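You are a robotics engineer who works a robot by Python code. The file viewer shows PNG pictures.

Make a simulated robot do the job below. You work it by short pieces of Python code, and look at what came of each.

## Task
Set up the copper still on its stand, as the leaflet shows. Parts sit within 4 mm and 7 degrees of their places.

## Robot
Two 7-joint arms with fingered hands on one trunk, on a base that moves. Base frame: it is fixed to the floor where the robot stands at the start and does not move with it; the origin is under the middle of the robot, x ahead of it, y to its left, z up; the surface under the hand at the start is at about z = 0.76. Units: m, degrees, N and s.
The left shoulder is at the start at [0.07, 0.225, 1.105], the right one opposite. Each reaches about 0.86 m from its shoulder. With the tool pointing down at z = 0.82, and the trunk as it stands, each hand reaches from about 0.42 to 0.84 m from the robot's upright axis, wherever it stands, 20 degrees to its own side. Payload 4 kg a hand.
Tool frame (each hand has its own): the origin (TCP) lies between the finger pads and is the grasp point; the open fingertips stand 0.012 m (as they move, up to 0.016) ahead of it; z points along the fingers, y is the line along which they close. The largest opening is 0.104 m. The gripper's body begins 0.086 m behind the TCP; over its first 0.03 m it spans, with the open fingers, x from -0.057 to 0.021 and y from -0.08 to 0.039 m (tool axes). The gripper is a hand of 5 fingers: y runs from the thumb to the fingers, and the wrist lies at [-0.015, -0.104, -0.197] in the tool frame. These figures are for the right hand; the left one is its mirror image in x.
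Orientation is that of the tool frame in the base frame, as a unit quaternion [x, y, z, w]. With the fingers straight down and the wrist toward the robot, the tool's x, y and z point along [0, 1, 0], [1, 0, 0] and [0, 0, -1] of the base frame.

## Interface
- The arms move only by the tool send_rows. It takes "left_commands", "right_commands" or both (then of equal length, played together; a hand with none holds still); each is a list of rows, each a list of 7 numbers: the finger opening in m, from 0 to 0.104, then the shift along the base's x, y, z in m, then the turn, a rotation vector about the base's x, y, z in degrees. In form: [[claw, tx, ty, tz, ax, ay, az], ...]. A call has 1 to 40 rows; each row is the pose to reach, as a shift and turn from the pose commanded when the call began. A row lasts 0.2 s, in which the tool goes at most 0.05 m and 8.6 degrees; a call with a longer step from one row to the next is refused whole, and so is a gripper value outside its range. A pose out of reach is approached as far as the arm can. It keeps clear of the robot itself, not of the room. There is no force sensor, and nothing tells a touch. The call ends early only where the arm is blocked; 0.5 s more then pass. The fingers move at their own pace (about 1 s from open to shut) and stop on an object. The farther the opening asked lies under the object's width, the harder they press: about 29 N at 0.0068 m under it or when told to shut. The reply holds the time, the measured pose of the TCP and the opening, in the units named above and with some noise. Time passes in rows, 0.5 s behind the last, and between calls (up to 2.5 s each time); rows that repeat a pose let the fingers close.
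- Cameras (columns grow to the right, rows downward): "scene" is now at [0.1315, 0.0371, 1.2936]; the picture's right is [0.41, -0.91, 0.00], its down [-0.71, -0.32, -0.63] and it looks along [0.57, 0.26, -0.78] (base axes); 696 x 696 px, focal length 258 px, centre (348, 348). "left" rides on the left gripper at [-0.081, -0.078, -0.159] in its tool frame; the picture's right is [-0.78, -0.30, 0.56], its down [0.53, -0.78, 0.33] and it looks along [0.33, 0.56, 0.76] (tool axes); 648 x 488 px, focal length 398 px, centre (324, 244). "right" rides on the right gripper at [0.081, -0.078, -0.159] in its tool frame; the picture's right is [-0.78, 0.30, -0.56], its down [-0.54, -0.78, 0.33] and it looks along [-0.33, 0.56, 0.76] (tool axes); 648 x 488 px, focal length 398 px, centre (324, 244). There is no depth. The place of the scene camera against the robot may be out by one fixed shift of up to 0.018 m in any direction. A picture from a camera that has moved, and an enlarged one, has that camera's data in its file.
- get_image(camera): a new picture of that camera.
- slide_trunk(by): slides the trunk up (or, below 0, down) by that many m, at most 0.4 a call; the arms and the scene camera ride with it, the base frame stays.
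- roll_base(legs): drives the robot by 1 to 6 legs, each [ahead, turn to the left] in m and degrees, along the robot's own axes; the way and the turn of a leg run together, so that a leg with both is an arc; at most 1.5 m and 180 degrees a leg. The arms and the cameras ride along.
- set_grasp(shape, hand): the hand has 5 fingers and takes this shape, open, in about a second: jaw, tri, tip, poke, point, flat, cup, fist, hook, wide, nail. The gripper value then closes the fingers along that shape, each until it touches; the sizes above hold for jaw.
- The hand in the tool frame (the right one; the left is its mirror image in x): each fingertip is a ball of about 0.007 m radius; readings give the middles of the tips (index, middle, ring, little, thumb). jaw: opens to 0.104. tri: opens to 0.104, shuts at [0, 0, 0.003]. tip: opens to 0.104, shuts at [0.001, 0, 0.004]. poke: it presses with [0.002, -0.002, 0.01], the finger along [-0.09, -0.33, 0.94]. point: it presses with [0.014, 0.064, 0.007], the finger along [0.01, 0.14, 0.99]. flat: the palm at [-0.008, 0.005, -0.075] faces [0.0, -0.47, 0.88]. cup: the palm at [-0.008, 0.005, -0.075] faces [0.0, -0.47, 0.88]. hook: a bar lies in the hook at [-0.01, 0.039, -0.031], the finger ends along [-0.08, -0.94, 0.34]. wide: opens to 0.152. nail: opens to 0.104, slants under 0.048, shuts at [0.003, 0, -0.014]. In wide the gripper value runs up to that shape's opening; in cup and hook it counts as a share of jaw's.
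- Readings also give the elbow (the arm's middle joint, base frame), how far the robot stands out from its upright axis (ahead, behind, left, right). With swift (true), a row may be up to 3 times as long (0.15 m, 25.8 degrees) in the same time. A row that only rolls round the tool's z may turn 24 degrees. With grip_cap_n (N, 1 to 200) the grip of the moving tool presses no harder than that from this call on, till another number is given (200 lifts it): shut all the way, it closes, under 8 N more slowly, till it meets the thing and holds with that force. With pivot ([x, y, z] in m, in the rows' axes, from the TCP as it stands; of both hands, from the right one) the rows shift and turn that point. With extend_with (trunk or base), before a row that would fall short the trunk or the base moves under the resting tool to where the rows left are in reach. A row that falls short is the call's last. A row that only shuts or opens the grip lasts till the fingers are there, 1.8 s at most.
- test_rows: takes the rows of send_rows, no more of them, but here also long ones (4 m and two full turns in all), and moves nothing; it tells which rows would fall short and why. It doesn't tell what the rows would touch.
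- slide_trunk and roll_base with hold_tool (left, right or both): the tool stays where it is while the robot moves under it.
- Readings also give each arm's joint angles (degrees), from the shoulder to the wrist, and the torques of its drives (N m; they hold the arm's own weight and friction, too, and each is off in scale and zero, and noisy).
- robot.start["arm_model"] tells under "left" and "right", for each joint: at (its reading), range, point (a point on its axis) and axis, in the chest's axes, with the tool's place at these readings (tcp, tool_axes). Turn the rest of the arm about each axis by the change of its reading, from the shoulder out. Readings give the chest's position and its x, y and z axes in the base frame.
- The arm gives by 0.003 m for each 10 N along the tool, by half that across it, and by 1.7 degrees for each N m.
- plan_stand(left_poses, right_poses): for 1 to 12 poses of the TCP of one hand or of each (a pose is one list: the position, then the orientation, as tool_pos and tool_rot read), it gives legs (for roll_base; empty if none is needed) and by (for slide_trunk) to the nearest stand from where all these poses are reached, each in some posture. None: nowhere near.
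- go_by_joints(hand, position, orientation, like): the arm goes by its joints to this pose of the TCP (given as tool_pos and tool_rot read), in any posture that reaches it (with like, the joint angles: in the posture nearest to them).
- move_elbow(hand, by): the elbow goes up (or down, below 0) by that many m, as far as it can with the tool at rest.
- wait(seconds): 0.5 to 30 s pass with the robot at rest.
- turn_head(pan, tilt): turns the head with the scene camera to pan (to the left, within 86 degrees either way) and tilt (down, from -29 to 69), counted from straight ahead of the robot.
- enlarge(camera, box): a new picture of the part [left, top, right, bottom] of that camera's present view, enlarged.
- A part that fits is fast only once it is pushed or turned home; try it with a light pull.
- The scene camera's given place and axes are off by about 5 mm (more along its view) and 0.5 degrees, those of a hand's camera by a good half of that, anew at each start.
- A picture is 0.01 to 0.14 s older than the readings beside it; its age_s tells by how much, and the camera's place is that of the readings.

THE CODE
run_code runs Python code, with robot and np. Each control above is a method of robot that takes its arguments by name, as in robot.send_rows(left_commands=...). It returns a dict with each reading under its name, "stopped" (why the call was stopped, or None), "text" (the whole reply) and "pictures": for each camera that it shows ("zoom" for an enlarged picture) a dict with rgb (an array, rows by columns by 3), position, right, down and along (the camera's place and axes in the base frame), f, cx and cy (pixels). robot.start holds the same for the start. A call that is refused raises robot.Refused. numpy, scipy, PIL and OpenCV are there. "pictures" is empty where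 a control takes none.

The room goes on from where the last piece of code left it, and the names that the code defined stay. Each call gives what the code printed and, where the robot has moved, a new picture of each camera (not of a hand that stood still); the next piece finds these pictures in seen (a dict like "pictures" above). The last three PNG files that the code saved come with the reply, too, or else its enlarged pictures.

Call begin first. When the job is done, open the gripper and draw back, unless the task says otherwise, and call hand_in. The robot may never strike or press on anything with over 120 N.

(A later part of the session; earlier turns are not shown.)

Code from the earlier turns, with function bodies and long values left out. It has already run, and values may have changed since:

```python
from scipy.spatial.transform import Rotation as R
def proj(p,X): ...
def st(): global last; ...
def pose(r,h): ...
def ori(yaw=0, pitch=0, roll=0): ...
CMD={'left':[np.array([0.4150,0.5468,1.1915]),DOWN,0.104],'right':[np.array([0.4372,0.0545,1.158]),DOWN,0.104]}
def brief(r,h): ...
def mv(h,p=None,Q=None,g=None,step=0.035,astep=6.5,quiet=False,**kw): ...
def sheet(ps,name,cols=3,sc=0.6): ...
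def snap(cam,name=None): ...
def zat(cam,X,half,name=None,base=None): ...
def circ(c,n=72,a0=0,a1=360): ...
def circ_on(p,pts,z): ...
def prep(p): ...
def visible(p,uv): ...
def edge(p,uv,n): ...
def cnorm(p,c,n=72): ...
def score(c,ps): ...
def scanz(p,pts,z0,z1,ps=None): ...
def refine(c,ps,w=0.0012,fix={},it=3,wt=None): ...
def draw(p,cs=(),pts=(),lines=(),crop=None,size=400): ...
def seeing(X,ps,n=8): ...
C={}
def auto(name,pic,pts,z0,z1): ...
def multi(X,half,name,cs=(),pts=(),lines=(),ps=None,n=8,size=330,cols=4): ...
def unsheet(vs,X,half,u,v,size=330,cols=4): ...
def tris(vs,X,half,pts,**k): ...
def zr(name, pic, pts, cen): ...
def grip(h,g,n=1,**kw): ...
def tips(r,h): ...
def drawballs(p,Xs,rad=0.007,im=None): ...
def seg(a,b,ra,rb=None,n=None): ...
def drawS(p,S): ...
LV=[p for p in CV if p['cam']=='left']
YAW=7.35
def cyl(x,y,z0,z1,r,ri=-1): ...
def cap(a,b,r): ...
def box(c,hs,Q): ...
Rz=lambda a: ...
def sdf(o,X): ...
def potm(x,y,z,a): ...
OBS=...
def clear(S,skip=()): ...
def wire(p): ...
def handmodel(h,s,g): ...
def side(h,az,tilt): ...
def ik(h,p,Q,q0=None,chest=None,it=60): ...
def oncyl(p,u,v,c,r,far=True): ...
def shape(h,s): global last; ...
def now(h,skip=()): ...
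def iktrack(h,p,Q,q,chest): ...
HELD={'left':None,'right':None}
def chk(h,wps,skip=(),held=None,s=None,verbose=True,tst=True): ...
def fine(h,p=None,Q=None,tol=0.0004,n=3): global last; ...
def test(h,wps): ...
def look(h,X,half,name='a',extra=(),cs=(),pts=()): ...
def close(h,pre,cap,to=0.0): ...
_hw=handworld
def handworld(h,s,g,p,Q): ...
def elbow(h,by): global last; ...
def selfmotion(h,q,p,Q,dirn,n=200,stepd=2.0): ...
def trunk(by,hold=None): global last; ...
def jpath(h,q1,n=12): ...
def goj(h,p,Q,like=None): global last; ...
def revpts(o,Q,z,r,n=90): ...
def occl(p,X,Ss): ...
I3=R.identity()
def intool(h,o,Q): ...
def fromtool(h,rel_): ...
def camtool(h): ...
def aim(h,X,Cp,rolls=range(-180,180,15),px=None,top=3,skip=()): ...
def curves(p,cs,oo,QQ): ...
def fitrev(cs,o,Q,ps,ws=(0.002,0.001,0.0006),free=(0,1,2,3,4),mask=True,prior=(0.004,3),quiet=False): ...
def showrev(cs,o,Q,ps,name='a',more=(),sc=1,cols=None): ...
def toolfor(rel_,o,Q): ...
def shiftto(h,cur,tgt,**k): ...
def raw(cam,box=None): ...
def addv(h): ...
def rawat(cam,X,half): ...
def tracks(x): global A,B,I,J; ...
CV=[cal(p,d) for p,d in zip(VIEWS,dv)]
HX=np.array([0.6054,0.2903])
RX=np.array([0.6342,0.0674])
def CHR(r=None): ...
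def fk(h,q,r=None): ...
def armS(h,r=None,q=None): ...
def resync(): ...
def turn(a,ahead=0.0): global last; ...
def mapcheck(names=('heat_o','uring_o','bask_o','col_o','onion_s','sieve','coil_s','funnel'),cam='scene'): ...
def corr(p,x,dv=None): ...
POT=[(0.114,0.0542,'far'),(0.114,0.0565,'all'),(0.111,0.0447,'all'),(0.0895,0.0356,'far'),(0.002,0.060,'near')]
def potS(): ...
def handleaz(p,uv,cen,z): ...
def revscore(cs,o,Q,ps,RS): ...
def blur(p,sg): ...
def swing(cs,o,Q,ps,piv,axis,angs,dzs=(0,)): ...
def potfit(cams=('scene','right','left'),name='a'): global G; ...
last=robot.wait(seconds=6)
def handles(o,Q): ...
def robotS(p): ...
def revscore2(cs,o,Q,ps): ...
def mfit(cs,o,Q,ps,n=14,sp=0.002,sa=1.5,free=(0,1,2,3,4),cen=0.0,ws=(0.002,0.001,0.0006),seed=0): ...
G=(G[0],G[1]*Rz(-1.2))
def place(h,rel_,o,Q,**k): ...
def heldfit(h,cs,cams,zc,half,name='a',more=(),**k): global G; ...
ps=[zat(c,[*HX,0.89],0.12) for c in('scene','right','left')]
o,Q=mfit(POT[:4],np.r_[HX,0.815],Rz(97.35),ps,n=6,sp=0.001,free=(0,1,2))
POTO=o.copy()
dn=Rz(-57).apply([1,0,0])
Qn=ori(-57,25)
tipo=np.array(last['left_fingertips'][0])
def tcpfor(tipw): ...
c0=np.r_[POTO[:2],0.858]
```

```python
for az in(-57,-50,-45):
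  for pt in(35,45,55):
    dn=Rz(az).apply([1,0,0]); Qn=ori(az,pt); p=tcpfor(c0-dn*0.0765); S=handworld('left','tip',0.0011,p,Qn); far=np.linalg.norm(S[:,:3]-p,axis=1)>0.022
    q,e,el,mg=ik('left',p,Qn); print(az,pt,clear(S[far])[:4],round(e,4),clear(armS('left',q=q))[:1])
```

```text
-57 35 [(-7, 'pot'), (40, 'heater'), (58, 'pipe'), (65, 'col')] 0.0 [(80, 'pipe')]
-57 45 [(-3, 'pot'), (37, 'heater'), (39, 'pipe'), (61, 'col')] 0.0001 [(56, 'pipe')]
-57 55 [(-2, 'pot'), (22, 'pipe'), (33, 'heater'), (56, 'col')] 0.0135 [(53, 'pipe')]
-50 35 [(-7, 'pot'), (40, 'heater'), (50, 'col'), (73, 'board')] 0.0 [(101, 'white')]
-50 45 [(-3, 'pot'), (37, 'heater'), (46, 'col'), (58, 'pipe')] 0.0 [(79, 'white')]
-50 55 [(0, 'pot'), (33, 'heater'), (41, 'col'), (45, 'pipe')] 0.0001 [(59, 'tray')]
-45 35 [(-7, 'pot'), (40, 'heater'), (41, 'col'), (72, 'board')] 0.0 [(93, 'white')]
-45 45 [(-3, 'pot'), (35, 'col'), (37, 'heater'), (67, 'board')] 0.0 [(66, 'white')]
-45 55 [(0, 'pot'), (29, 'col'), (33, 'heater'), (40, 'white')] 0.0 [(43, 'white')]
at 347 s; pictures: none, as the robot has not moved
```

```python
az=-53; dn=Rz(az).apply([1,0,0]); Qn=ori(az,50)
W=[(tcpfor(c0-dn*0.12+[0,0,0.10]),Qn,None),(tcpfor(c0-dn*0.10),None,None),(tcpfor(c0-dn*0.083),None,None)]
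chk('left',W)
mv('right',[0.48,0.10,1.05],quiet=True)
mv('left',*W[0]); now('left'); mv('left',*W[1],step=0.02); now('left'); mv('left',*W[2],step=0.005); st()
def potnow():
    ps=[zat(c,[*HX,0.89],0.10) for c in('scene','right')]
    return fitrev(POT[:4],POTO,I3,ps,ws=(0.001,0.0006),free=(0,1),quiet=True)[0],ps
ob,ps=potnow(); print(ob); d=0.083
for i in range(14):
    d-=0.0008; mv('left',tcpfor(c0-dn*d),quiet=True); oo,ps=potnow(); POTO=oo; mvd=(oo-ob)@dn
    print(round(d,4),'tip r',round(np.linalg.norm((tips(last,'left')[0]-c0)[:2]),4),'moved mm',np.round((oo-ob)[:2]*1000,2))
    if mvd>0.0013: break
mv('left',tcpfor(c0-dn*0.11),step=0.01); mv('left',*W[0]); st(); oo,ps=potnow(); POTO=oo; print(oo,(oo[:2]-HX)*1000)
showrev(POT,oo,Rz(97.35),ps,more=[C['heat_o']])
```

```text
[0.529 0.394 0.956] hand [(65, 'pot'), (111, 'col'), (122, 'pipe')] arm [(124, 'pipe')] held [] ik 0.0 [ 35  37 -23  58 131 -71 -93]
[0.541 0.378 0.856] hand [(16, 'pot'), (37, 'heater'), (49, 'col')] arm [(74, 'pipe')] held [] ik 0.0 [  40   26  -24   32  128  -79 -110]
[0.552 0.364 0.856] hand [(2, 'pot'), (24, 'heater'), (44, 'pipe')] arm [(67, 'pipe')] held [] ik 0.0 [  40   25  -24   32  128  -78 -110]
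every row is in reach
left pos [0.529  0.3927 0.9566] err mm [-0.4 -1.1  0.2] deg [ 0.07  0.12 -0.11] gap 0.0002 q [34.6, 37.3, -22.4, 58.3, 130.7, -71.4, -92.5] trunk 1.2463 stop None
left hand [(64, 'pot'), (111, 'col'), (123, 'pipe'), (127, 'heater')] arm [(126, 'pipe'), (156, 'cup')] elbow [0.1227, 0.4671, 1.0381]
left pos [0.5414 0.3782 0.8563] err mm [-0.1  0.4 -0.1] deg [-0.17  0.03 -0.11] gap 0.0002 q [40.4, 25.8, -22.6, 30.3, 127.0, -79.9, -110.6] trunk 1.2463 stop None
left hand [(16, 'pot'), (37, 'heater'), (49, 'col'), (49, 'pipe')] arm [(75, 'pipe'), (80, 'tray')] elbow [0.1742, 0.419, 1.0286]
left pos [0.5524 0.3651 0.8565] err mm [0.7 0.9 0.1] deg [ 0.06  0.16 -0.01] gap 0.0002 q [40.7, 24.3, -22.7, 30.7, 126.2, -78.4, -110.2] trunk 1.2463 stop None
[0.6045 0.2916 0.8139]
0.0822 tip r 0.0844 moved mm [ 0.02 -0.  ]
0.0814 tip r 0.0833 moved mm [-0.03 -0.05]
0.0806 tip r 0.0812 moved mm [-0.04 -0.05]
0.0798 tip r 0.0814 moved mm [-0.05 -0.04]
0.079 tip r 0.0802 moved mm [-0.06 -0.04]
0.0782 tip r 0.0801 moved mm [-0.05 -0.05]
0.0774 tip r 0.0786 moved mm [-0.07 -0.05]
0.0766 tip r 0.0778 moved mm [-0.06 -0.06]
0.0758 tip r 0.0777 moved mm [-0.03 -0.02]
0.075 tip r 0.0778 moved mm [-0.05 -0.06]
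0.0742 tip r 0.0753 moved mm [-0.01 -0.07]
0.0734 tip r 0.0749 moved mm [-0.05 -0.02]
0.0726 tip r 0.0735 moved mm [ 0.2  -0.84]
0.0718 tip r 0.0734 moved mm [ 0.56 -1.41]
left pos [0.5361 0.3868 0.8548] err mm [ 0.7  1.  -1.6] deg [-0.05  0.01  0.05] gap 0.0002 q [40.4, 27.1, -24.7, 30.1, 129.5, -80.3, -111.1] trunk 1.2457 stop None
left pos [0.5291 0.3928 0.9558] err mm [-0.3 -1.  -0.6] deg [ 0.06  0.16 -0.01] gap 0.0002 q [34.7, 37.4, -22.5, 58.4, 130.7, -71.3, -92.3] trunk 1.246 stop None
[0.6051 0.2901 0.8139] [-0.2849 -0.2367]
at 396 s; pictures: scene, right, left, a.png
```

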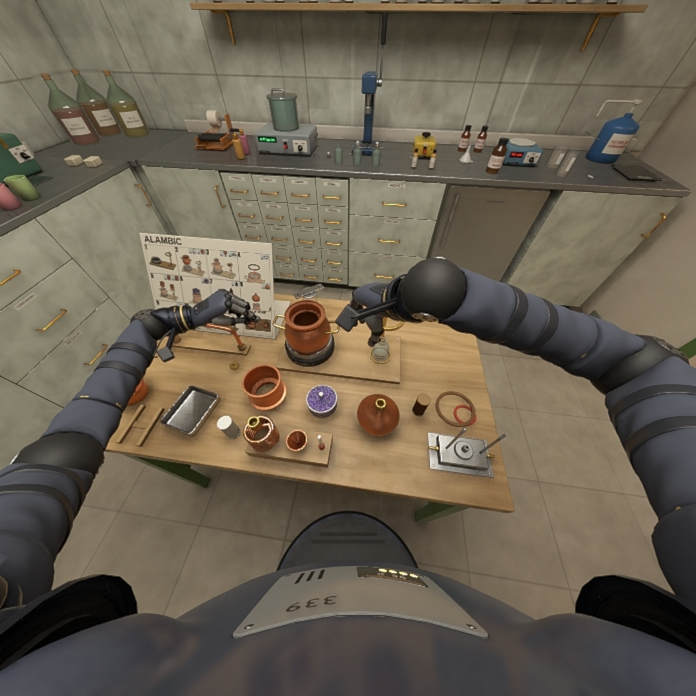

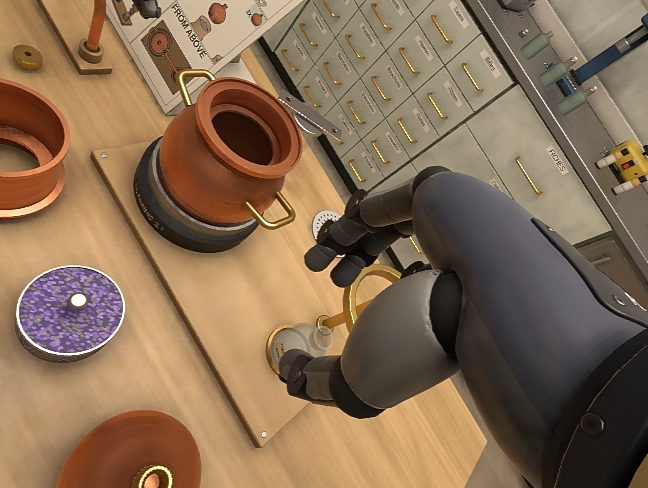

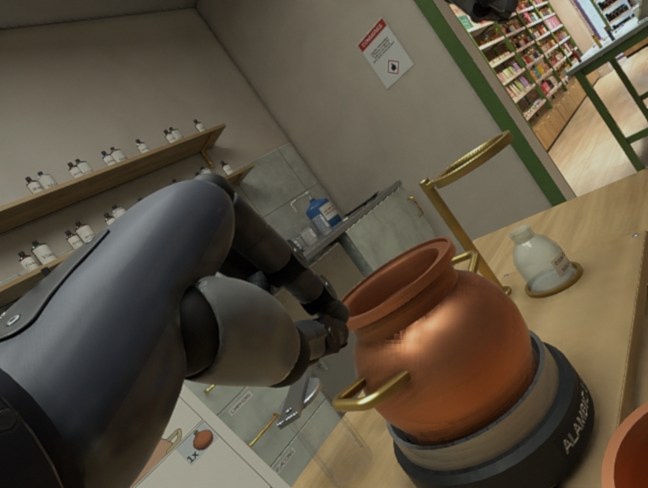

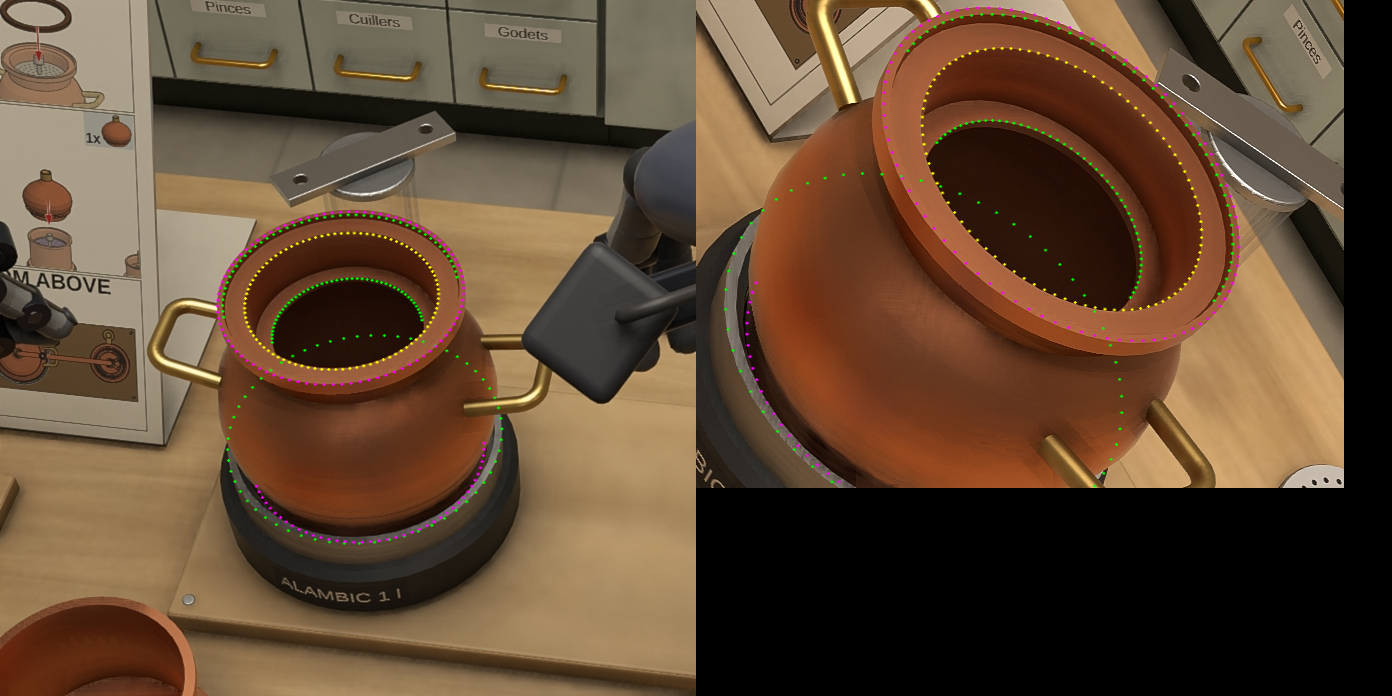

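```python
OBS['pot']=potm(*POTO,97.35)
mv('left',[0.42,0.52,1.05],ori(-45,12))
FX=C['funnel'][:2]
OBS['thermo']=[cyl(0.311,0.1517,0.792,0.868,0.0047),cyl(0.311,0.1517,0.792,0.807,0.0075)]
OBS['coil']=[cyl(0.2932,0.2907,0.792,0.873,0.0335),cyl(0.2932,0.2907,0.87,0.905,0.0117)]
OBS['holder']=[box([0.301,0.232,0.776],[0.036,0.101,0.016],Rz(YAW))]
OBS['uring']=[cyl(*RX,0.9445,0.9547,0.0492,0.0418),cap([0.68,0.0735,0.95],[0.701,0.0765,0.95],0.007)]
def pinchpose(h,X,az,tl,pitch=0):
    Q=side(h,az,tl)*R.from_euler('x',-pitch,degrees=True); return np.array(X)-Q.apply([0,0,0.003]),Q
for h in('right','left'):
  for tl in(50,60,70):
    row=[]
    for az in range(-120,135,15):
        p,Q=pinchpose(h,[*FX,0.817],az,tl); c=clear(handworld(h,'tip',0.06,p,Q),['funnel'])[0]
        if c[0]>2: row.append((az,c[0],c[1]))
    print(h,tl,'pick',row)
    row=[]
    for az in range(-120,135,15):
        p,Q=pinchpose(h,[*RX,0.871],az,tl); c=clear(handworld(h,'tip',0.06,p,Q))[0]; p,Q=pinchpose(h,[*RX,0.90],az,tl); c2=clear(handworld(h,'tip',0.047,p,Q))[0]
        if c[0]>2: row.append((az,c[0],c[1],c2[0]))
    print(h,tl,'place',row)
A=aim('right',[*FX,0.805],[0.40,-0.03,0.96])
```

```text
left pos [0.4204 0.5214 1.0476] err mm [ 0.4  1.4 -2.4] deg [-0.1  -0.18 -0.17] gap 0.0002 q [43.3, 67.3, -29.9, 81.7, 111.9, -74.7, -57.6] trunk 1.2458 stop None
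right 50 pick []
right 50 place []
right 60 pick []
right 60 place [(-90, 3, 'pot', 1), (-15, 17, 'uring', 1), (0, 17, 'uring', 1), (15, 17, 'uring', 1), (30, 17, 'uring', 1), (45, 17, 'uring', 1), (60, 17, 'uring', 1), (75, 17, 'uring', 1), (90, 14, 'post', 1), (105, 8, 'post', 1)]
right 70 pick []
right 70 place [(-90, 3, 'pot', 5), (-15, 23, 'bottle', 11), (0, 24, 'bottle', 11), (15, 24, 'bottle', 11), (30, 12, 'onion', 11), (45, 17, 'onion', 11), (60, 24, 'bottle', 11), (75, 22, 'post', 11), (90, 15, 'post', 11), (105, 8, 'post', 11)]
left 50 pick []
left 50 place []
left 60 pick []
left 60 place [(-75, 3, 'pot', 1), (-60, 17, 'pot', 1), (-45, 17, 'uring', 1), (-30, 17, 'uring', 1), (-15, 17, 'uring', 1), (0, 17, 'uring', 1), (15, 17, 'uring', 1), (30, 17, 'uring', 1), (45, 17, 'uring', 1), (60, 17, 'uring', 1), (75, 17, 'uring', 1), (90, 15, 'post', 1), (105, 6, 'post', 1)]
left 70 pick []
left 70 place [(-75, 3, 'pot', 5), (-60, 21, 'post', 11), (-45, 23, 'bottle', 11), (-30, 20, 'onion', 11), (-15, 11, 'onion', 11), (0, 23, 'bottle', 11), (15, 24, 'bottle', 11), (30, 24, 'bottle', 11), (45, 24, 'bottle', 11), (60, 24, 'bottle', 11), (75, 21, 'post', 11), (90, 15, 'post', 11), (105, 7, 'post', 11)]
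[0.414 0.146 0.866] z [-0.12  0.47 -0.88] y [-0.45  0.76  0.47] ((37, 'onion'), (41, 'fixture'), 330, 53, 81) [ 42.  30. -66.  89. 111. -50. -82.]
[0.408 0.155 0.884] z [-0.01  0.53 -0.85] y [-0.64  0.65  0.41] ((56, 'onion'), (57, 'fixture'), 330, 51, 92) [ 45.  31. -69.  93. 111. -48. -92.]
[0.396 0.161 0.9  ] z [ 0.09  0.6  -0.79] y [-0.79  0.52  0.31] ((58, 'thermo'), (105, 'uring'), 330, 16, 104) [  90.   24. -131.   98.   19.   26.   14.]
at 400 s; pictures: scene, left
```

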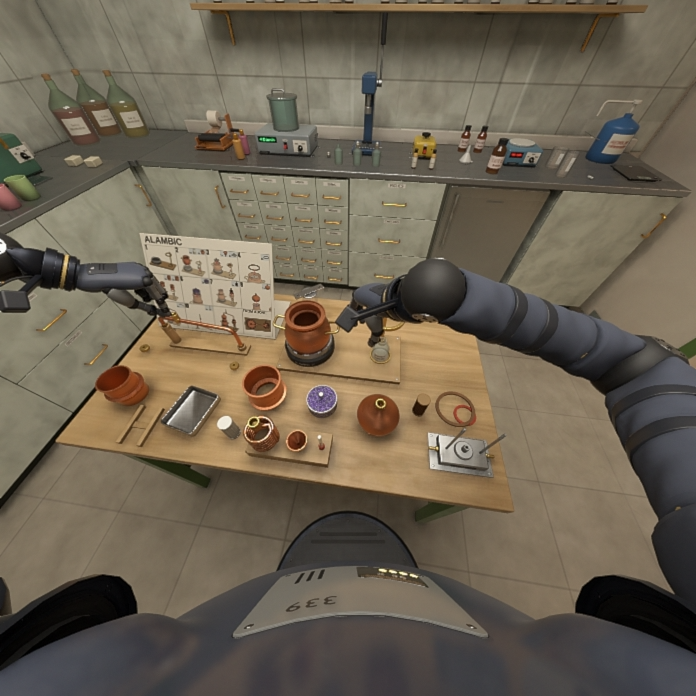

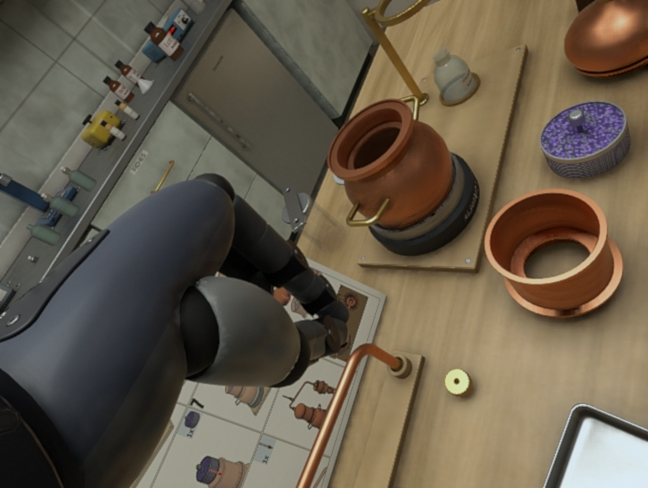

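```python
for h in('right','left'):
  for tl in(0,20,40,55,65):
    row=[]
    for az in range(-180,180,10):
        p,Q=pinchpose(h,[*FX,0.817],az,tl); c=clear(handworld(h,'tip',0.058,p,Q),['funnel']); row.append((c[0][0],az,c[:2]))
    row.sort(reverse=True); print(h,tl,[(a,c) for _,a,c in row[:4]])
vs=seeing([*FX,0.81],CV,12); vs.sort(key=lambda p:(p['position'][2]-0.81)/np.linalg.norm(p['position']-[*FX,0.81]))
v1=multi([*FX,0.81],0.045,'a',ps=vs[:4],size=380)
```

```text
right 0 [(140, [(13, 'coil'), (16, 'thermo')]), (130, [(8, 'thermo'), (17, 'holder')]), (-30, [(7, 'coil'), (15, 'thermo')]), (150, [(6, 'coil'), (17, 'holder')])]
right 20 [(130, [(10, 'thermo'), (18, 'holder')]), (140, [(5, 'thermo'), (18, 'holder')]), (40, [(4, 'thermo'), (13, 'coil')]), (30, [(4, 'thermo'), (6, 'coil')])]
right 40 [(-180, [(0, 'coil'), (0, 'thermo')]), (120, [(-1, 'thermo'), (18, 'holder')]), (20, [(-1, 'thermo'), (3, 'coil')]), (10, [(-2, 'coil'), (3, 'thermo')])]
right 55 [(20, [(1, 'thermo'), (5, 'coil')]), (-180, [(1, 'coil'), (1, 'thermo')]), (10, [(-1, 'coil'), (3, 'thermo')]), (-170, [(-2, 'coil'), (7, 'thermo')])]
right 65 [(20, [(1, 'thermo'), (5, 'coil')]), (10, [(0, 'coil'), (4, 'thermo')]), (170, [(-3, 'thermo'), (-1, 'basket')]), (30, [(-3, 'thermo'), (0, 'holder')])]
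left 0 [(60, [(12, 'thermo'), (16, 'coil')]), (50, [(10, 'coil'), (17, 'holder')]), (-130, [(8, 'coil'), (17, 'holder')]), (150, [(5, 'coil'), (6, 'thermo')])]
left 20 [(60, [(9, 'thermo'), (18, 'holder')]), (160, [(6, 'thermo'), (9, 'coil')]), (70, [(5, 'thermo'), (18, 'holder')]), (150, [(3, 'thermo'), (16, 'coil')])]
left 40 [(-180, [(0, 'coil'), (2, 'thermo')]), (80, [(-1, 'thermo'), (18, 'holder')]), (10, [(-1, 'coil'), (2, 'thermo')]), (20, [(-2, 'thermo'), (3, 'coil')])]
left 55 [(-180, [(2, 'coil'), (2, 'thermo')]), (170, [(-1, 'thermo'), (5, 'pot')]), (80, [(-1, 'thermo'), (4, 'holder')]), (10, [(-1, 'coil'), (4, 'thermo')])]
left 65 [(10, [(0, 'coil'), (5, 'thermo')]), (20, [(-1, 'thermo'), (5, 'coil')]), (0, [(-3, 'coil'), (8, 'holder')]), (-180, [(-5, 'col'), (-3, 'basket')])]
at 400 s; pictures: a.png
```

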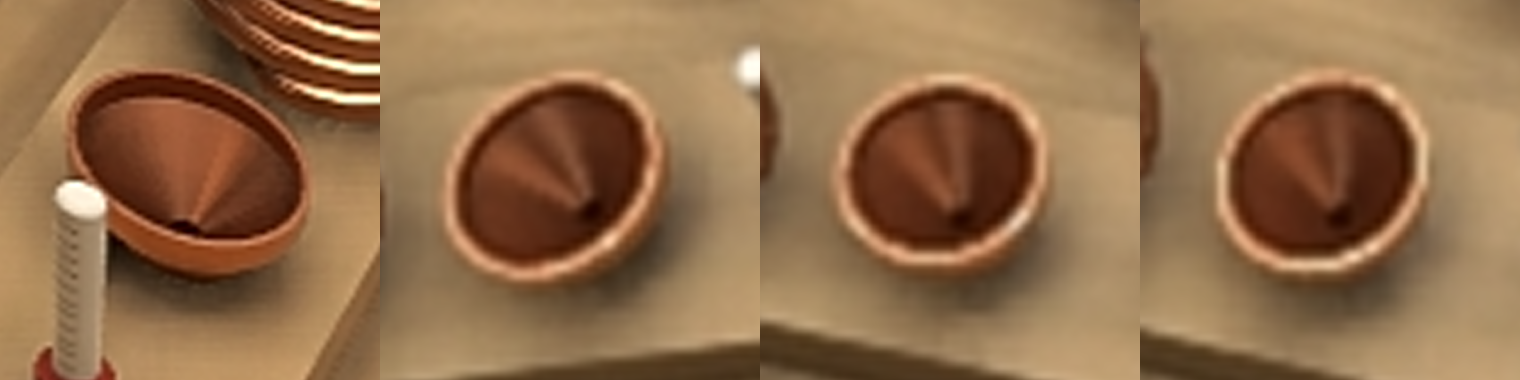

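```python
def sdist(A_,B_): return 1000*(np.linalg.norm(A_[:,None,:3]-B_[None,:,:3],axis=2)-A_[:,3:]-B_[None,:,3]).min()
X=np.zeros(3)
for rt in(0,15,-15):
  for tl in(65,72):
    row=[]
    for rel_ in range(90,271,15):
        pl,Ql=pinchpose('left',X,0,tl); pr,Qr=pinchpose('right',X,rel_+90,rt)
        row.append((rel_,round(min(sdist(_hw('left','tip',gl,pl,Ql),_hw('right','tip',gr,pr,Qr)) for gl,gr in((0.062,0.046),(0.046,0.046),(0.046,0.058))))))
    print(rt,tl,row)
for az in(130,135,140,145):
  for rt in(0,8,15):
    p,Q=pinchpose('right',[*FX,0.818],az,rt); print(az,rt,clear(handworld('right','tip',0.06,p,Q),['funnel'])[:2])
```

```text
0 65 [(90, -15), (105, -13), (120, -12), (135, -13), (150, -13), (165, -14), (180, -13), (195, -3), (210, -4), (225, -9), (240, -13), (255, -13), (270, -13)]
0 72 [(90, -14), (105, -13), (120, -12), (135, -9), (150, -12), (165, -13), (180, -10), (195, -2), (210, 0), (225, -8), (240, -12), (255, -12), (270, -13)]
15 65 [(90, -14), (105, -13), (120, -13), (135, -11), (150, -13), (165, -13), (180, -14), (195, -11), (210, -19), (225, -16), (240, -13), (255, -14), (270, -13)]
15 72 [(90, -14), (105, -14), (120, -14), (135, -9), (150, -13), (165, -13), (180, -11), (195, -7), (210, -12), (225, -10), (240, -12), (255, -13), (270, -13)]
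-15 65 [(90, -46), (105, -20), (120, -12), (135, -14), (150, -15), (165, -14), (180, -10), (195, -3), (210, -6), (225, -11), (240, -15), (255, -14), (270, -13)]
-15 72 [(90, -42), (105, -13), (120, -11), (135, -10), (150, -13), (165, -14), (180, -9), (195, 0), (210, -4), (225, -10), (240, -13), (255, -13), (270, -13)]
130 0 [(9, 'thermo'), (18, 'coil')]
130 8 [(7, 'thermo'), (19, 'holder')]
130 15 [(8, 'thermo'), (19, 'holder')]
135 0 [(12, 'thermo'), (15, 'coil')]
135 8 [(12, 'thermo'), (19, 'holder')]
135 15 [(13, 'thermo'), (19, 'holder')]
140 0 [(13, 'coil'), (16, 'thermo')]
140 8 [(16, 'thermo'), (18, 'coil')]
140 15 [(11, 'thermo'), (19, 'holder')]
145 0 [(9, 'coil'), (18, 'holder')]
145 8 [(14, 'coil'), (14, 'thermo')]
145 15 [(7, 'thermo'), (17, 'coil')]
at 400 s; pictures: none, as the robot has not moved
```

```python
W=[([0.46,0.06,1.0],ori(70,0),None),([0.44,0.07,0.93],ori(110,5),None)]
chk('right',W)
mv('right',*W[0]); st(); oa=zat('right',[0.43,0.036,0.85],0.03); 
mv('right',*W[1]); st(); now('right')
fa=zat('right',[*FX,0.81],0.04); fb=zat('scene',[*FX,0.81],0.04); ob_=zat('right',[0.43,0.036,0.85],0.03)
c=C['onion_s']; cs=[[c[0],c[1],c[2]-d,0.0092] for d in(0,0.01,0.015,0.02)]
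oc=[p for p in CV if p['cam']=='scene' and p['f']>300 and visible(p,proj(p,[c[:3]]))[0]]
sheet([draw(fa,[C['funnel'],C['funnel']-[0,0,0.007,0]]),fa,draw(oa,cs),draw(ob_,cs),draw(oc[-1],cs,crop=(c[:3],0.025),size=480),draw(LV[8],cs,crop=(c[:3],0.025),size=480)],'a',cols=3,sc=0.8)
```

```text
[0.46 0.06 1.  ] hand [(105, 'uring'), (130, 'onion'), (180, 'brown')] arm [(170, 'fixture')] held [] ik 0.0 [ 64  43 -69 120  64 -66  18]
[0.44 0.07 0.93] hand [(58, 'onion'), (92, 'uring'), (127, 'basket')] arm [(137, 'fixture')] held [] ik 0.0 [ 58  40 -72 105  93 -59 -42]
every row is in reach
right pos [0.459  0.0583 0.9983] err mm [-1.  -1.7 -1.7] deg [-0.   -0.    0.08] gap 0.0411 q [62.8, 43.6, -67.8, 120.6, 63.8, -66.3, 17.5] trunk 1.2458 stop None
right pos [0.4402 0.0682 0.9289] err mm [ 0.2 -1.8 -1.1] deg [ 0.14 -0.06  0.3 ] gap 0.0411 q [56.4, 40.2, -69.6, 104.7, 92.1, -60.4, -42.7] trunk 1.2458 stop None
right hand [(57, 'onion'), (94, 'uring'), (127, 'brown'), (128, 'basket')] arm [(133, 'fixture'), (160, 'uring')] elbow [0.393, -0.3321, 1.1067]
at 411 s; pictures: scene, right, a.png
```

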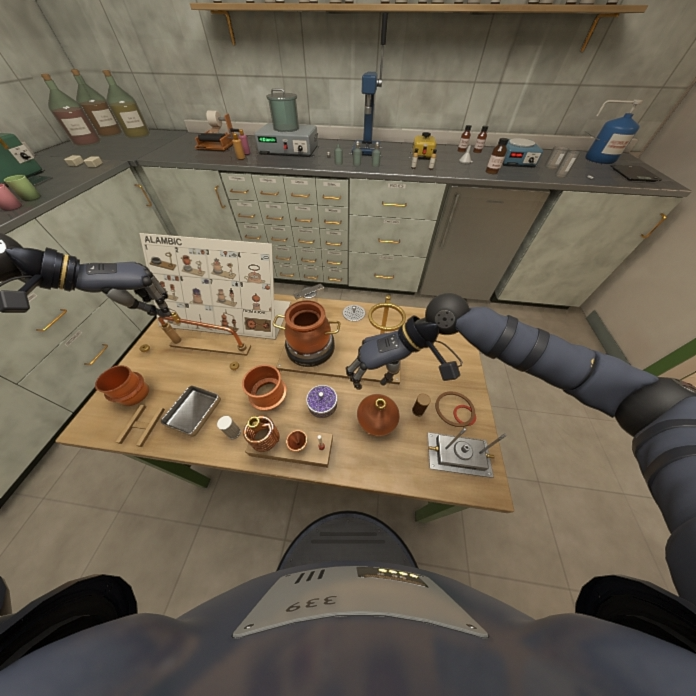

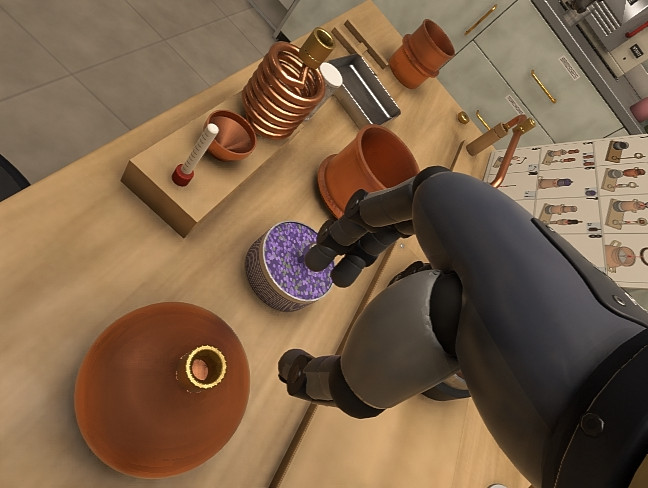

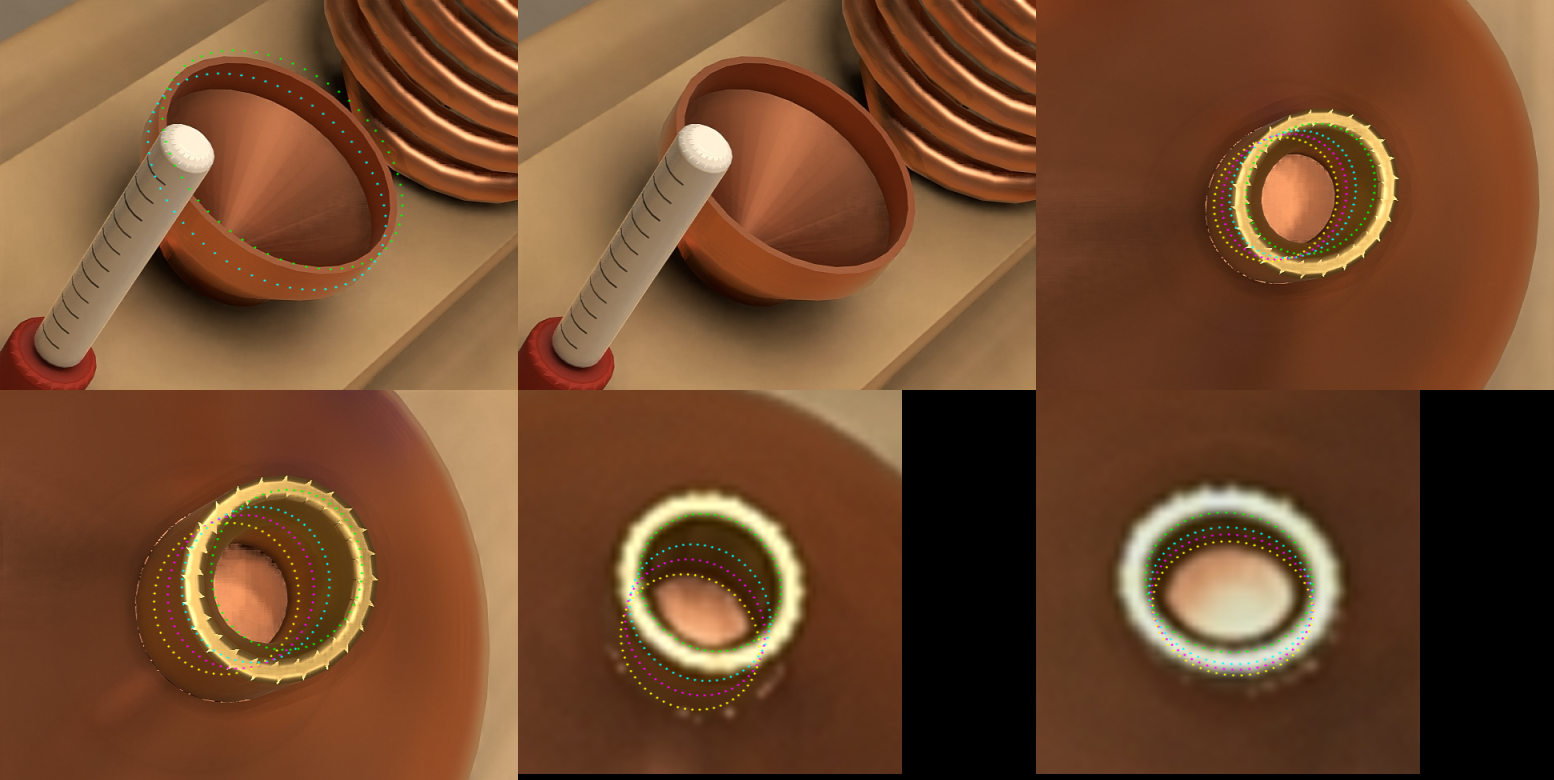

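```python
shape('right','tip'); grip('right',0.06)
FUN=[(0,0.0241,'all'),(0,0.0222,'all'),(-0.0085,0.0241,'near')]
pf,Qf=pinchpose('right',[*FX,0.8175],140,8)
W=[([0.34,0.17,0.96],Qf,None),(pf+[0,0,0.05],None,None),(pf,None,None)]
chk('right',W)
mv('right',*W[0]); now('right'); mv('right',*W[1],step=0.015); st(); now('right')
ps=[zat(c,[*FX,0.815],0.04) for c in('right','scene')]
o,Q=mfit(FUN,np.r_[FX,0.8216],I3,ps[:1],n=6,free=(0,1)); showrev(FUN,o,Q,ps); print(o-np.r_[FX,0.8216])
```

```text
[0.34 0.17 0.96] hand [(59, 'onion'), (82, 'thermo'), (103, 'uring')] arm [(66, 'fixture')] held [] ik 0.0 [ 51  18 -74 125  31 -86  59]
[0.304 0.209 0.87 ] hand [(20, 'coil'), (25, 'thermo'), (39, 'funnel')] arm [(38, 'fixture')] held [] ik 0.0 [ 43  12 -84 114  17 -77  62]
[0.304 0.209 0.82 ] hand [(6, 'funnel'), (16, 'thermo'), (18, 'coil')] arm [(33, 'fixture')] held [] ik 0.0 [ 39  13 -87 108  13 -70  62]
every row is in reach
right pos [0.3406 0.1677 0.9588] err mm [ 0.6 -2.3 -1.2] deg [0.23 0.21 0.26] gap 0.0607 q [50.2, 18.8, -73.1, 125.3, 31.5, -85.2, 57.9] trunk 1.2462 stop None
right hand [(81, 'thermo'), (110, 'coil'), (131, 'funnel'), (137, 'basket')] arm [(63, 'fixture'), (207, 'brown')] elbow [0.3874, -0.2227, 1.0474]
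right pos [0.3046 0.2073 0.8691] err mm [ 0.6 -1.8 -1.4] deg [0.23 0.21 0.26] gap 0.0607 q [43.1, 12.8, -83.7, 114.8, 17.7, -76.9, 61.6] trunk 1.2452 stop None
right hand [(21, 'coil'), (28, 'thermo'), (38, 'funnel'), (67, 'holder')] arm [(38, 'fixture'), (159, 'thermo')] elbow [0.3582, -0.193, 1.0089]
7.545 [0.303  0.2099 0.8216] axis [0. 0.]
7.544 [0.303  0.2099 0.8216] axis [0. 0.]
7.541 [0.303  0.2099 0.8216] axis [0. 0.]
[-0.0007  0.0005  0.    ]
at 424 s; pictures: scene, right, a.png
```

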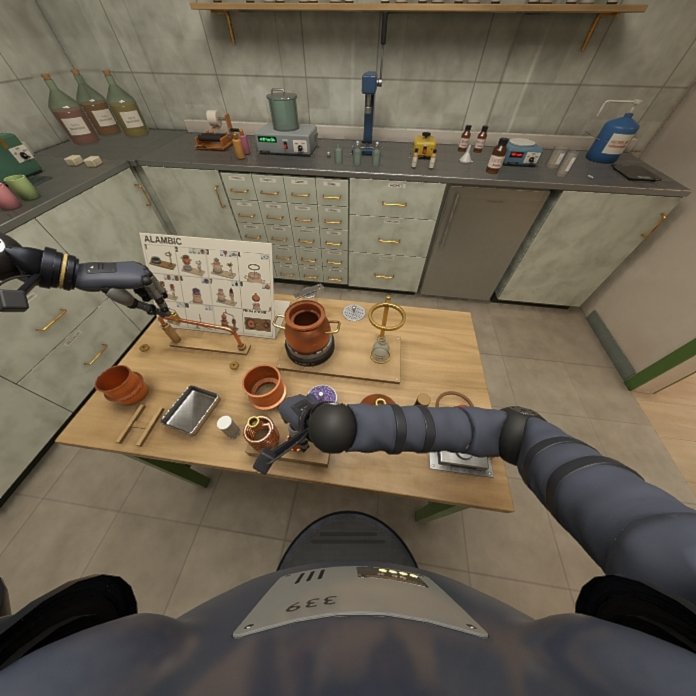

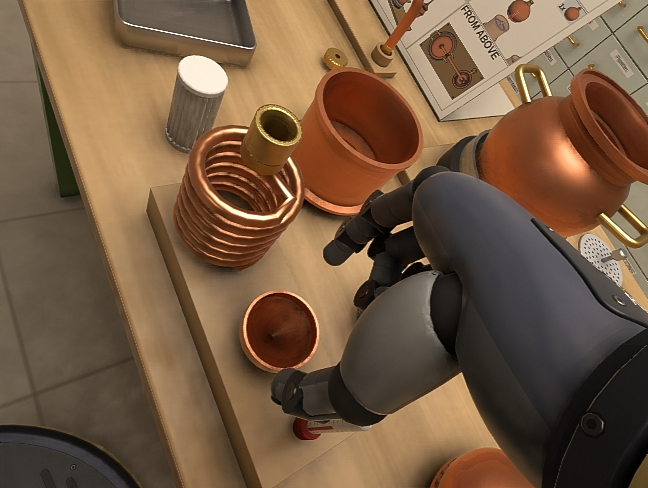

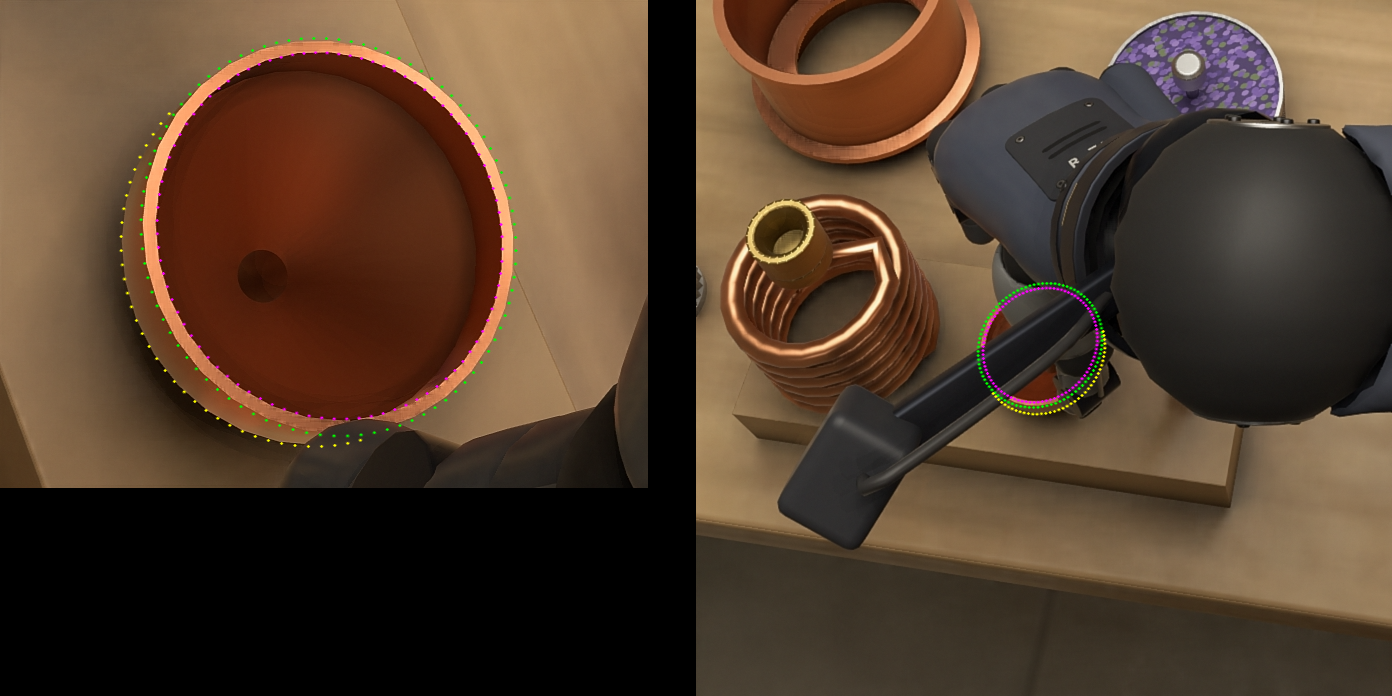

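```python
def rebias(h,k=1.0):
    pm,Qm=pose(last,h); CMD[h][0]=CMD[h][0]+k*(pm-CMD[h][0])
def goto(h,p,Q=None,tol=0.0007,n=3,**k):
    p=np.array(p,float); mv(h,p,Q,quiet=True,**k)
    for i in range(n):
        e=pose(last,h)[0]-p
        if np.linalg.norm(e)<tol: break
        rebias(h,0.7); mv(h,p,Q,quiet=True)
    brief(last,h)
rebias('right'); FX=o[:2]
pf,Qf=pinchpose('right',[*FX,0.8175],140,8)
goto('right',pf,step=0.01); now('right'); T=tips(last,'right')[[0,4]]; print(T,T.mean(0)-[*FX,0.8175])
G=intool('right',np.r_[FX,0.8216],I3)
close('right',0.053,6); T=tips(last,'right')[[0,4]]; print(T,T.mean(0)-[*FX,0.8175])
a=zat('right',[*FX,0.815],0.05,'b')
mv('right',CMD['right'][0]+[0,0,0.03],step=0.005); st(); print(last['right_fingertips'],last['right_finger_gap'])
o,Q,ps=heldfit('right',FUN,('right','scene'),-0.01,0.05,n=8,sp=0.001)
```

```text
right pos [0.3036 0.2102 0.8206] err mm [0.3 0.6 0.1] deg [0.13 0.24 0.37] gap 0.0607 q [39.1, 13.2, -85.9, 108.7, 13.2, -70.0, 61.2] trunk 1.2452 stop None
right hand [(7, 'funnel'), (16, 'coil'), (17, 'thermo'), (18, 'holder')] arm [(32, 'fixture'), (112, 'thermo')] elbow [0.3425, -0.2001, 0.9922]
[[0.3266 0.2396 0.816 ]
 [0.2791 0.1812 0.818 ]] [-0.0002  0.0005 -0.0005]
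right pos [0.3036 0.2102 0.8209] err mm [0.3 0.6 0.4] deg [0.13 0.24 0.37] gap 0.0414 q [39.1, 13.2, -85.9, 108.7, 13.1, -70.0, 61.2] trunk 1.2452 stop None
[[0.0004, 0.0285, 0.0039], [-0.0084, -0.0031, -0.0593], [-0.0242, -0.0062, -0.0652], [-0.0356, -0.0061, -0.07], [0.0001, -0.0292, 0.0027]]
[[0.321  0.2328 0.8171]
 [0.2846 0.188  0.8183]] [-0.0002  0.0005  0.0002]
right pos [0.3037 0.2114 0.8518] err mm [0.4 1.8 1.3] deg [0.13 0.24 0.37] gap 0.0414 q [41.6, 12.7, -84.7, 112.3, 15.9, -74.4, 61.4] trunk 1.2448 stop None
[[0.0004, 0.0285, 0.0039], [-0.0084, -0.0031, -0.0593], [-0.025, -0.0042, -0.0662], [-0.0368, -0.0044, -0.0702], [0.0001, -0.0292, 0.0027]] 0.0414
5.362 [0.3027 0.209  0.8541] axis [ 0.0183 -0.0048]
5.362 [0.3027 0.2089 0.8541] axis [ 0.0183 -0.0049]
5.362 [0.3027 0.2089 0.8541] axis [ 0.0181 -0.0068]
at 437 s; pictures: scene, right, b.png, a.png
```

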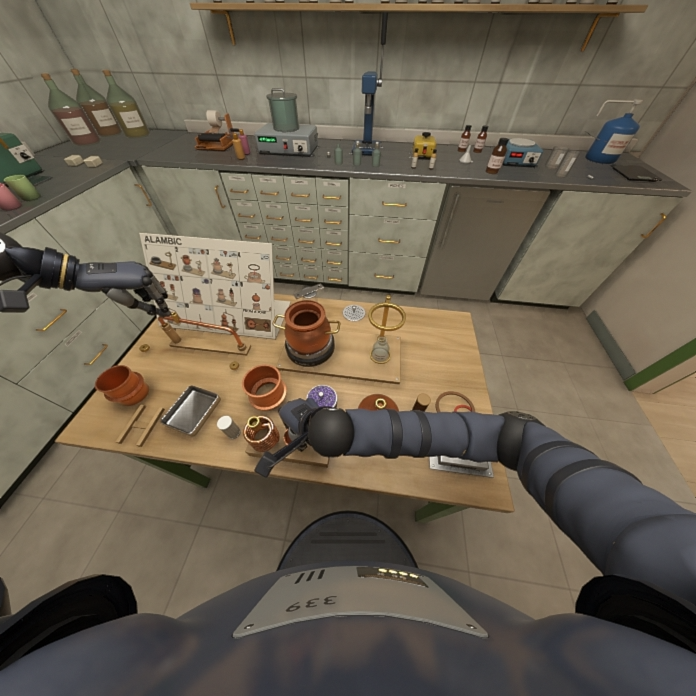

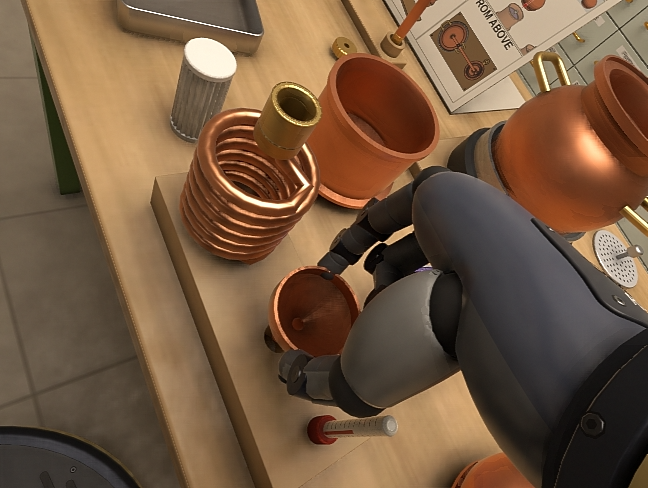

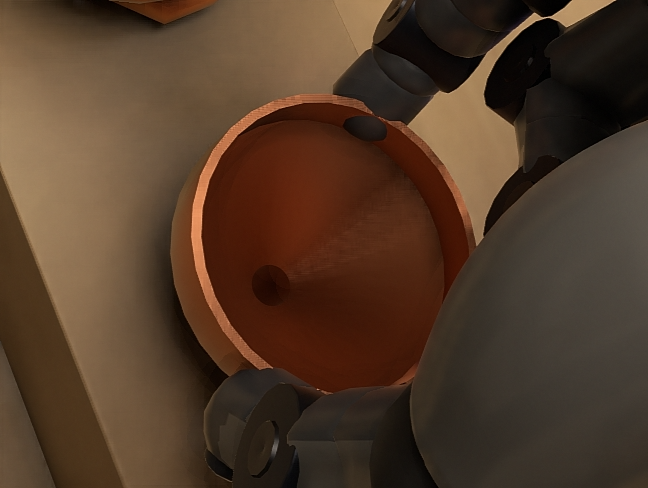

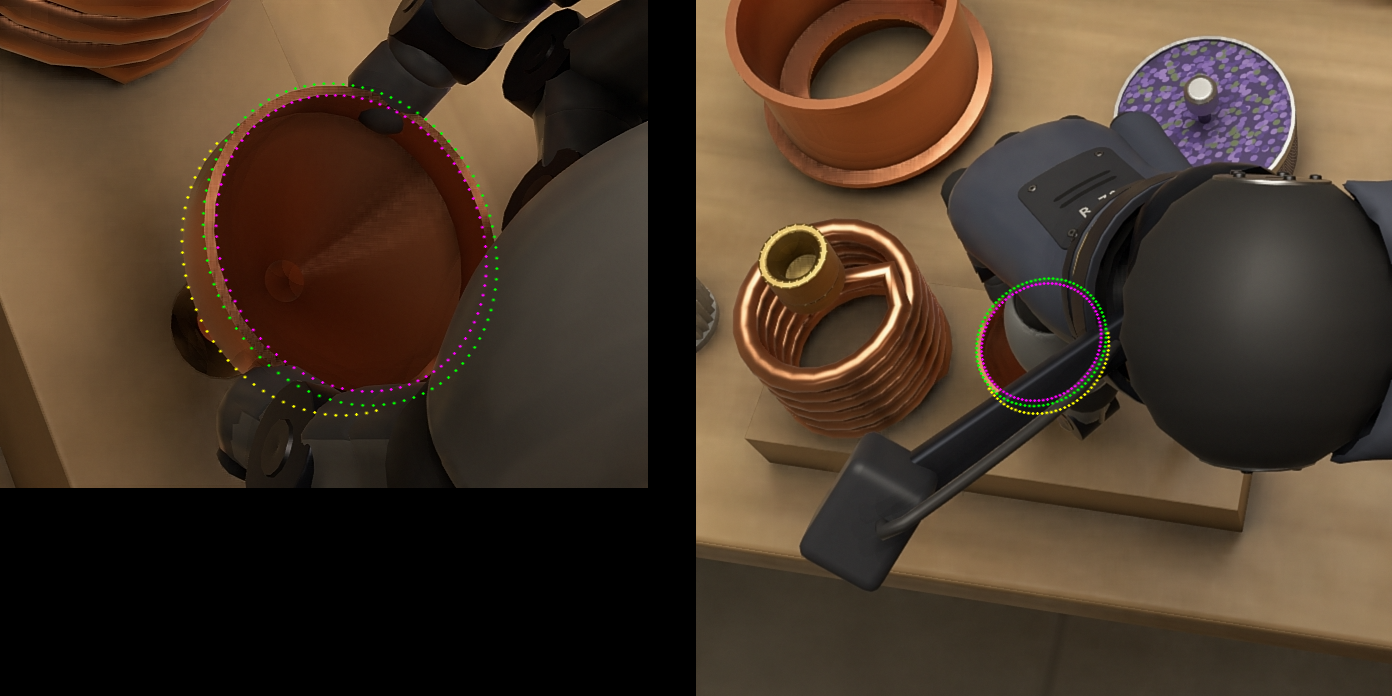

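```python
del OBS['funnel']; OX=C['onion_s'][:2]
HELD['right']=np.c_[G[1].apply([[0,0,-0.008],[0,0,-0.028],[0,0,-0.045]])+G[0],[0.025,0.014,0.008]]
Q2=side('right',185,8)
W=[(CMD['right'][0]+[0,0,0.11],None,None),([*OX,0.95],Q2,None)]
chk('right',W)
mv('right',*W[0],step=0.02); mv('right',*W[1],step=0.025,astep=5); now('right')
WL=[([0.42,0.34,1.0],ori(-60,30),None),([0.44,0.22,0.93],ori(-75,45),None)]
chk('left',WL)
```

```text
[0.303 0.21  0.96 ] hand [(21, 'coil'), (30, 'thermo'), (66, 'holder')] arm [(37, 'fixture')] held [(25, 'coil'), (26, 'holder')] ik 0.0 [ 50   9 -76 122  27 -91  62]
[0.43  0.036 0.95 ] hand [(80, 'coil'), (81, 'onion'), (81, 'thermo')] arm [(62, 'fixture')] held [(39, 'onion'), (44, 'thermo')] ik 0.0 [ 57  45 -68 112  88 -64 -20]
every row is in reach
right pos [0.303  0.211  0.9608] err mm [-0.3  1.4  0.3] deg [-0.06  0.07  0.27] gap 0.0414 q [49.7, 8.3, -76.1, 121.6, 26.9, -90.7, 61.4] trunk 1.2453 stop None
right pos [0.4306 0.037  0.9505] err mm [0.7 0.6 0.5] deg [-0.2   0.02  0.3 ] gap 0.0414 q [55.8, 44.6, -65.9, 111.4, 87.3, -65.0, -20.6] trunk 1.2448 stop None
right hand [(81, 'onion'), (101, 'uring'), (131, 'brown'), (140, 'fixture')] arm [(148, 'fixture'), (196, 'uring')] elbow [0.3843, -0.3564, 1.1131]
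[0.42 0.34 1.  ] hand [(144, 'pot'), (145, 'coil'), (145, 'col')] arm [(250, 'coil')] held [] ik 0.0 [ 27  60 -29  99 123 -59 -68]
[0.44 0.22 0.93] hand [(75, 'pot'), (83, 'coil'), (84, 'col')] arm [(107, 'col')] held [] ik 0.0 [ 26  38 -34  84 126 -68 -87]
every row is in reach
at 446 s; pictures: scene, right
```

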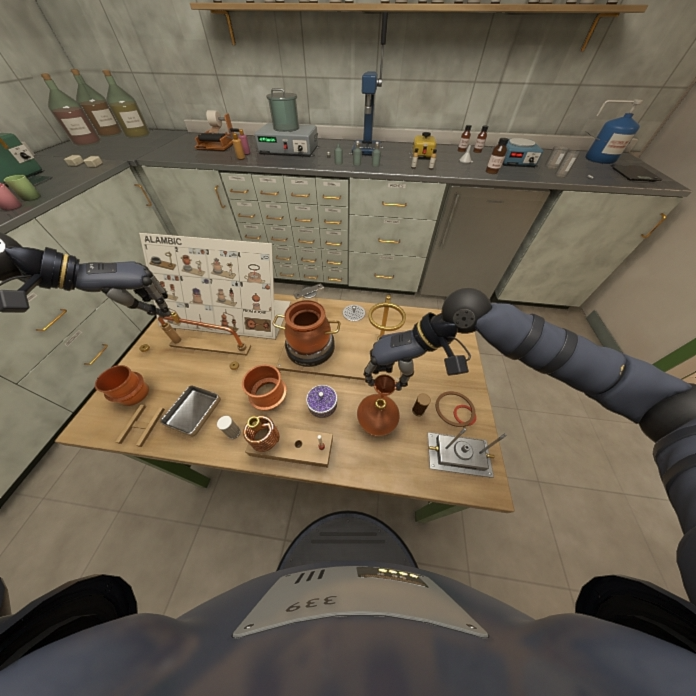

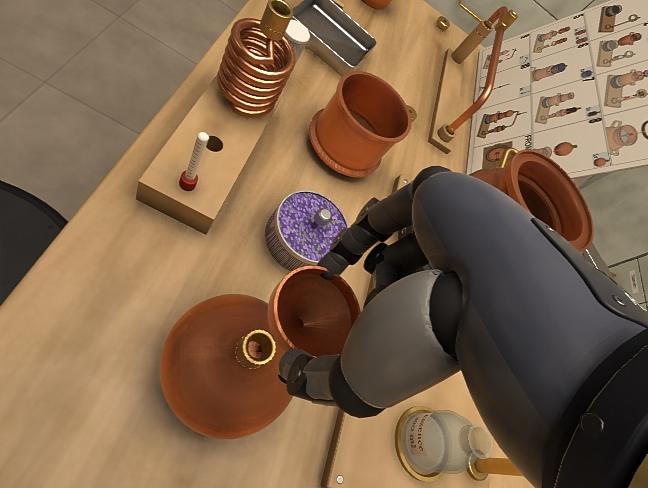

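```python
WL=[([0.42,0.34,1.0],ori(-60,30),None),([0.45,0.23,0.93],ori(-68,45),None)]
mv('left',*WL[0]); mv('left',*WL[1]); st(); now('left')
o,Q,ps=heldfit('right',FUN,('right','scene','left'),-0.02,0.045,n=8,sp=0.001)
p=ps[2]; ims=[draw(p,lines=[Q.apply([[0,0,0],[0,0,-0.07]])+o],pts=[Q.apply([0,0,-z])+o for z in np.arange(0,0.071,0.01)]),p['rgb']]; sheet(ims,'b',cols=2,sc=1); print((o-p['position'])@p['along']/p['f'],p['position'])
```

```text
left pos [0.4189 0.3408 0.998 ] err mm [-1.1  0.8 -2. ] deg [ 0.17 -0.1  -0.1 ] gap 0.0002 q [26.2, 59.6, -28.1, 98.6, 122.6, -59.2, -68.5] trunk 1.2463 stop None
left pos [0.4505 0.2301 0.9292] err mm [ 0.5  0.1 -0.8] deg [-0.15  0.02 -0.19] gap 0.0002 q [24.1, 39.4, -33.0, 86.8, 126.4, -60.7, -86.3] trunk 1.2436 stop None
left hand [(67, 'pot'), (78, 'coil'), (81, 'col'), (95, 'basket')] arm [(107, 'col'), (117, 'white')] elbow [0.076, 0.4602, 1.013]
4.258 [0.4305 0.0369 0.9505] axis [-0.001   0.0025]
4.234 [0.4321 0.0364 0.9504] axis [-0.009   0.0052]
4.063 [0.4322 0.036  0.9508] axis [ 0.0365 -0.0256]
0.00013649807579298748 [0.3094 0.355  0.9865]
at 455 s; pictures: scene, left, a.png, b.png
```

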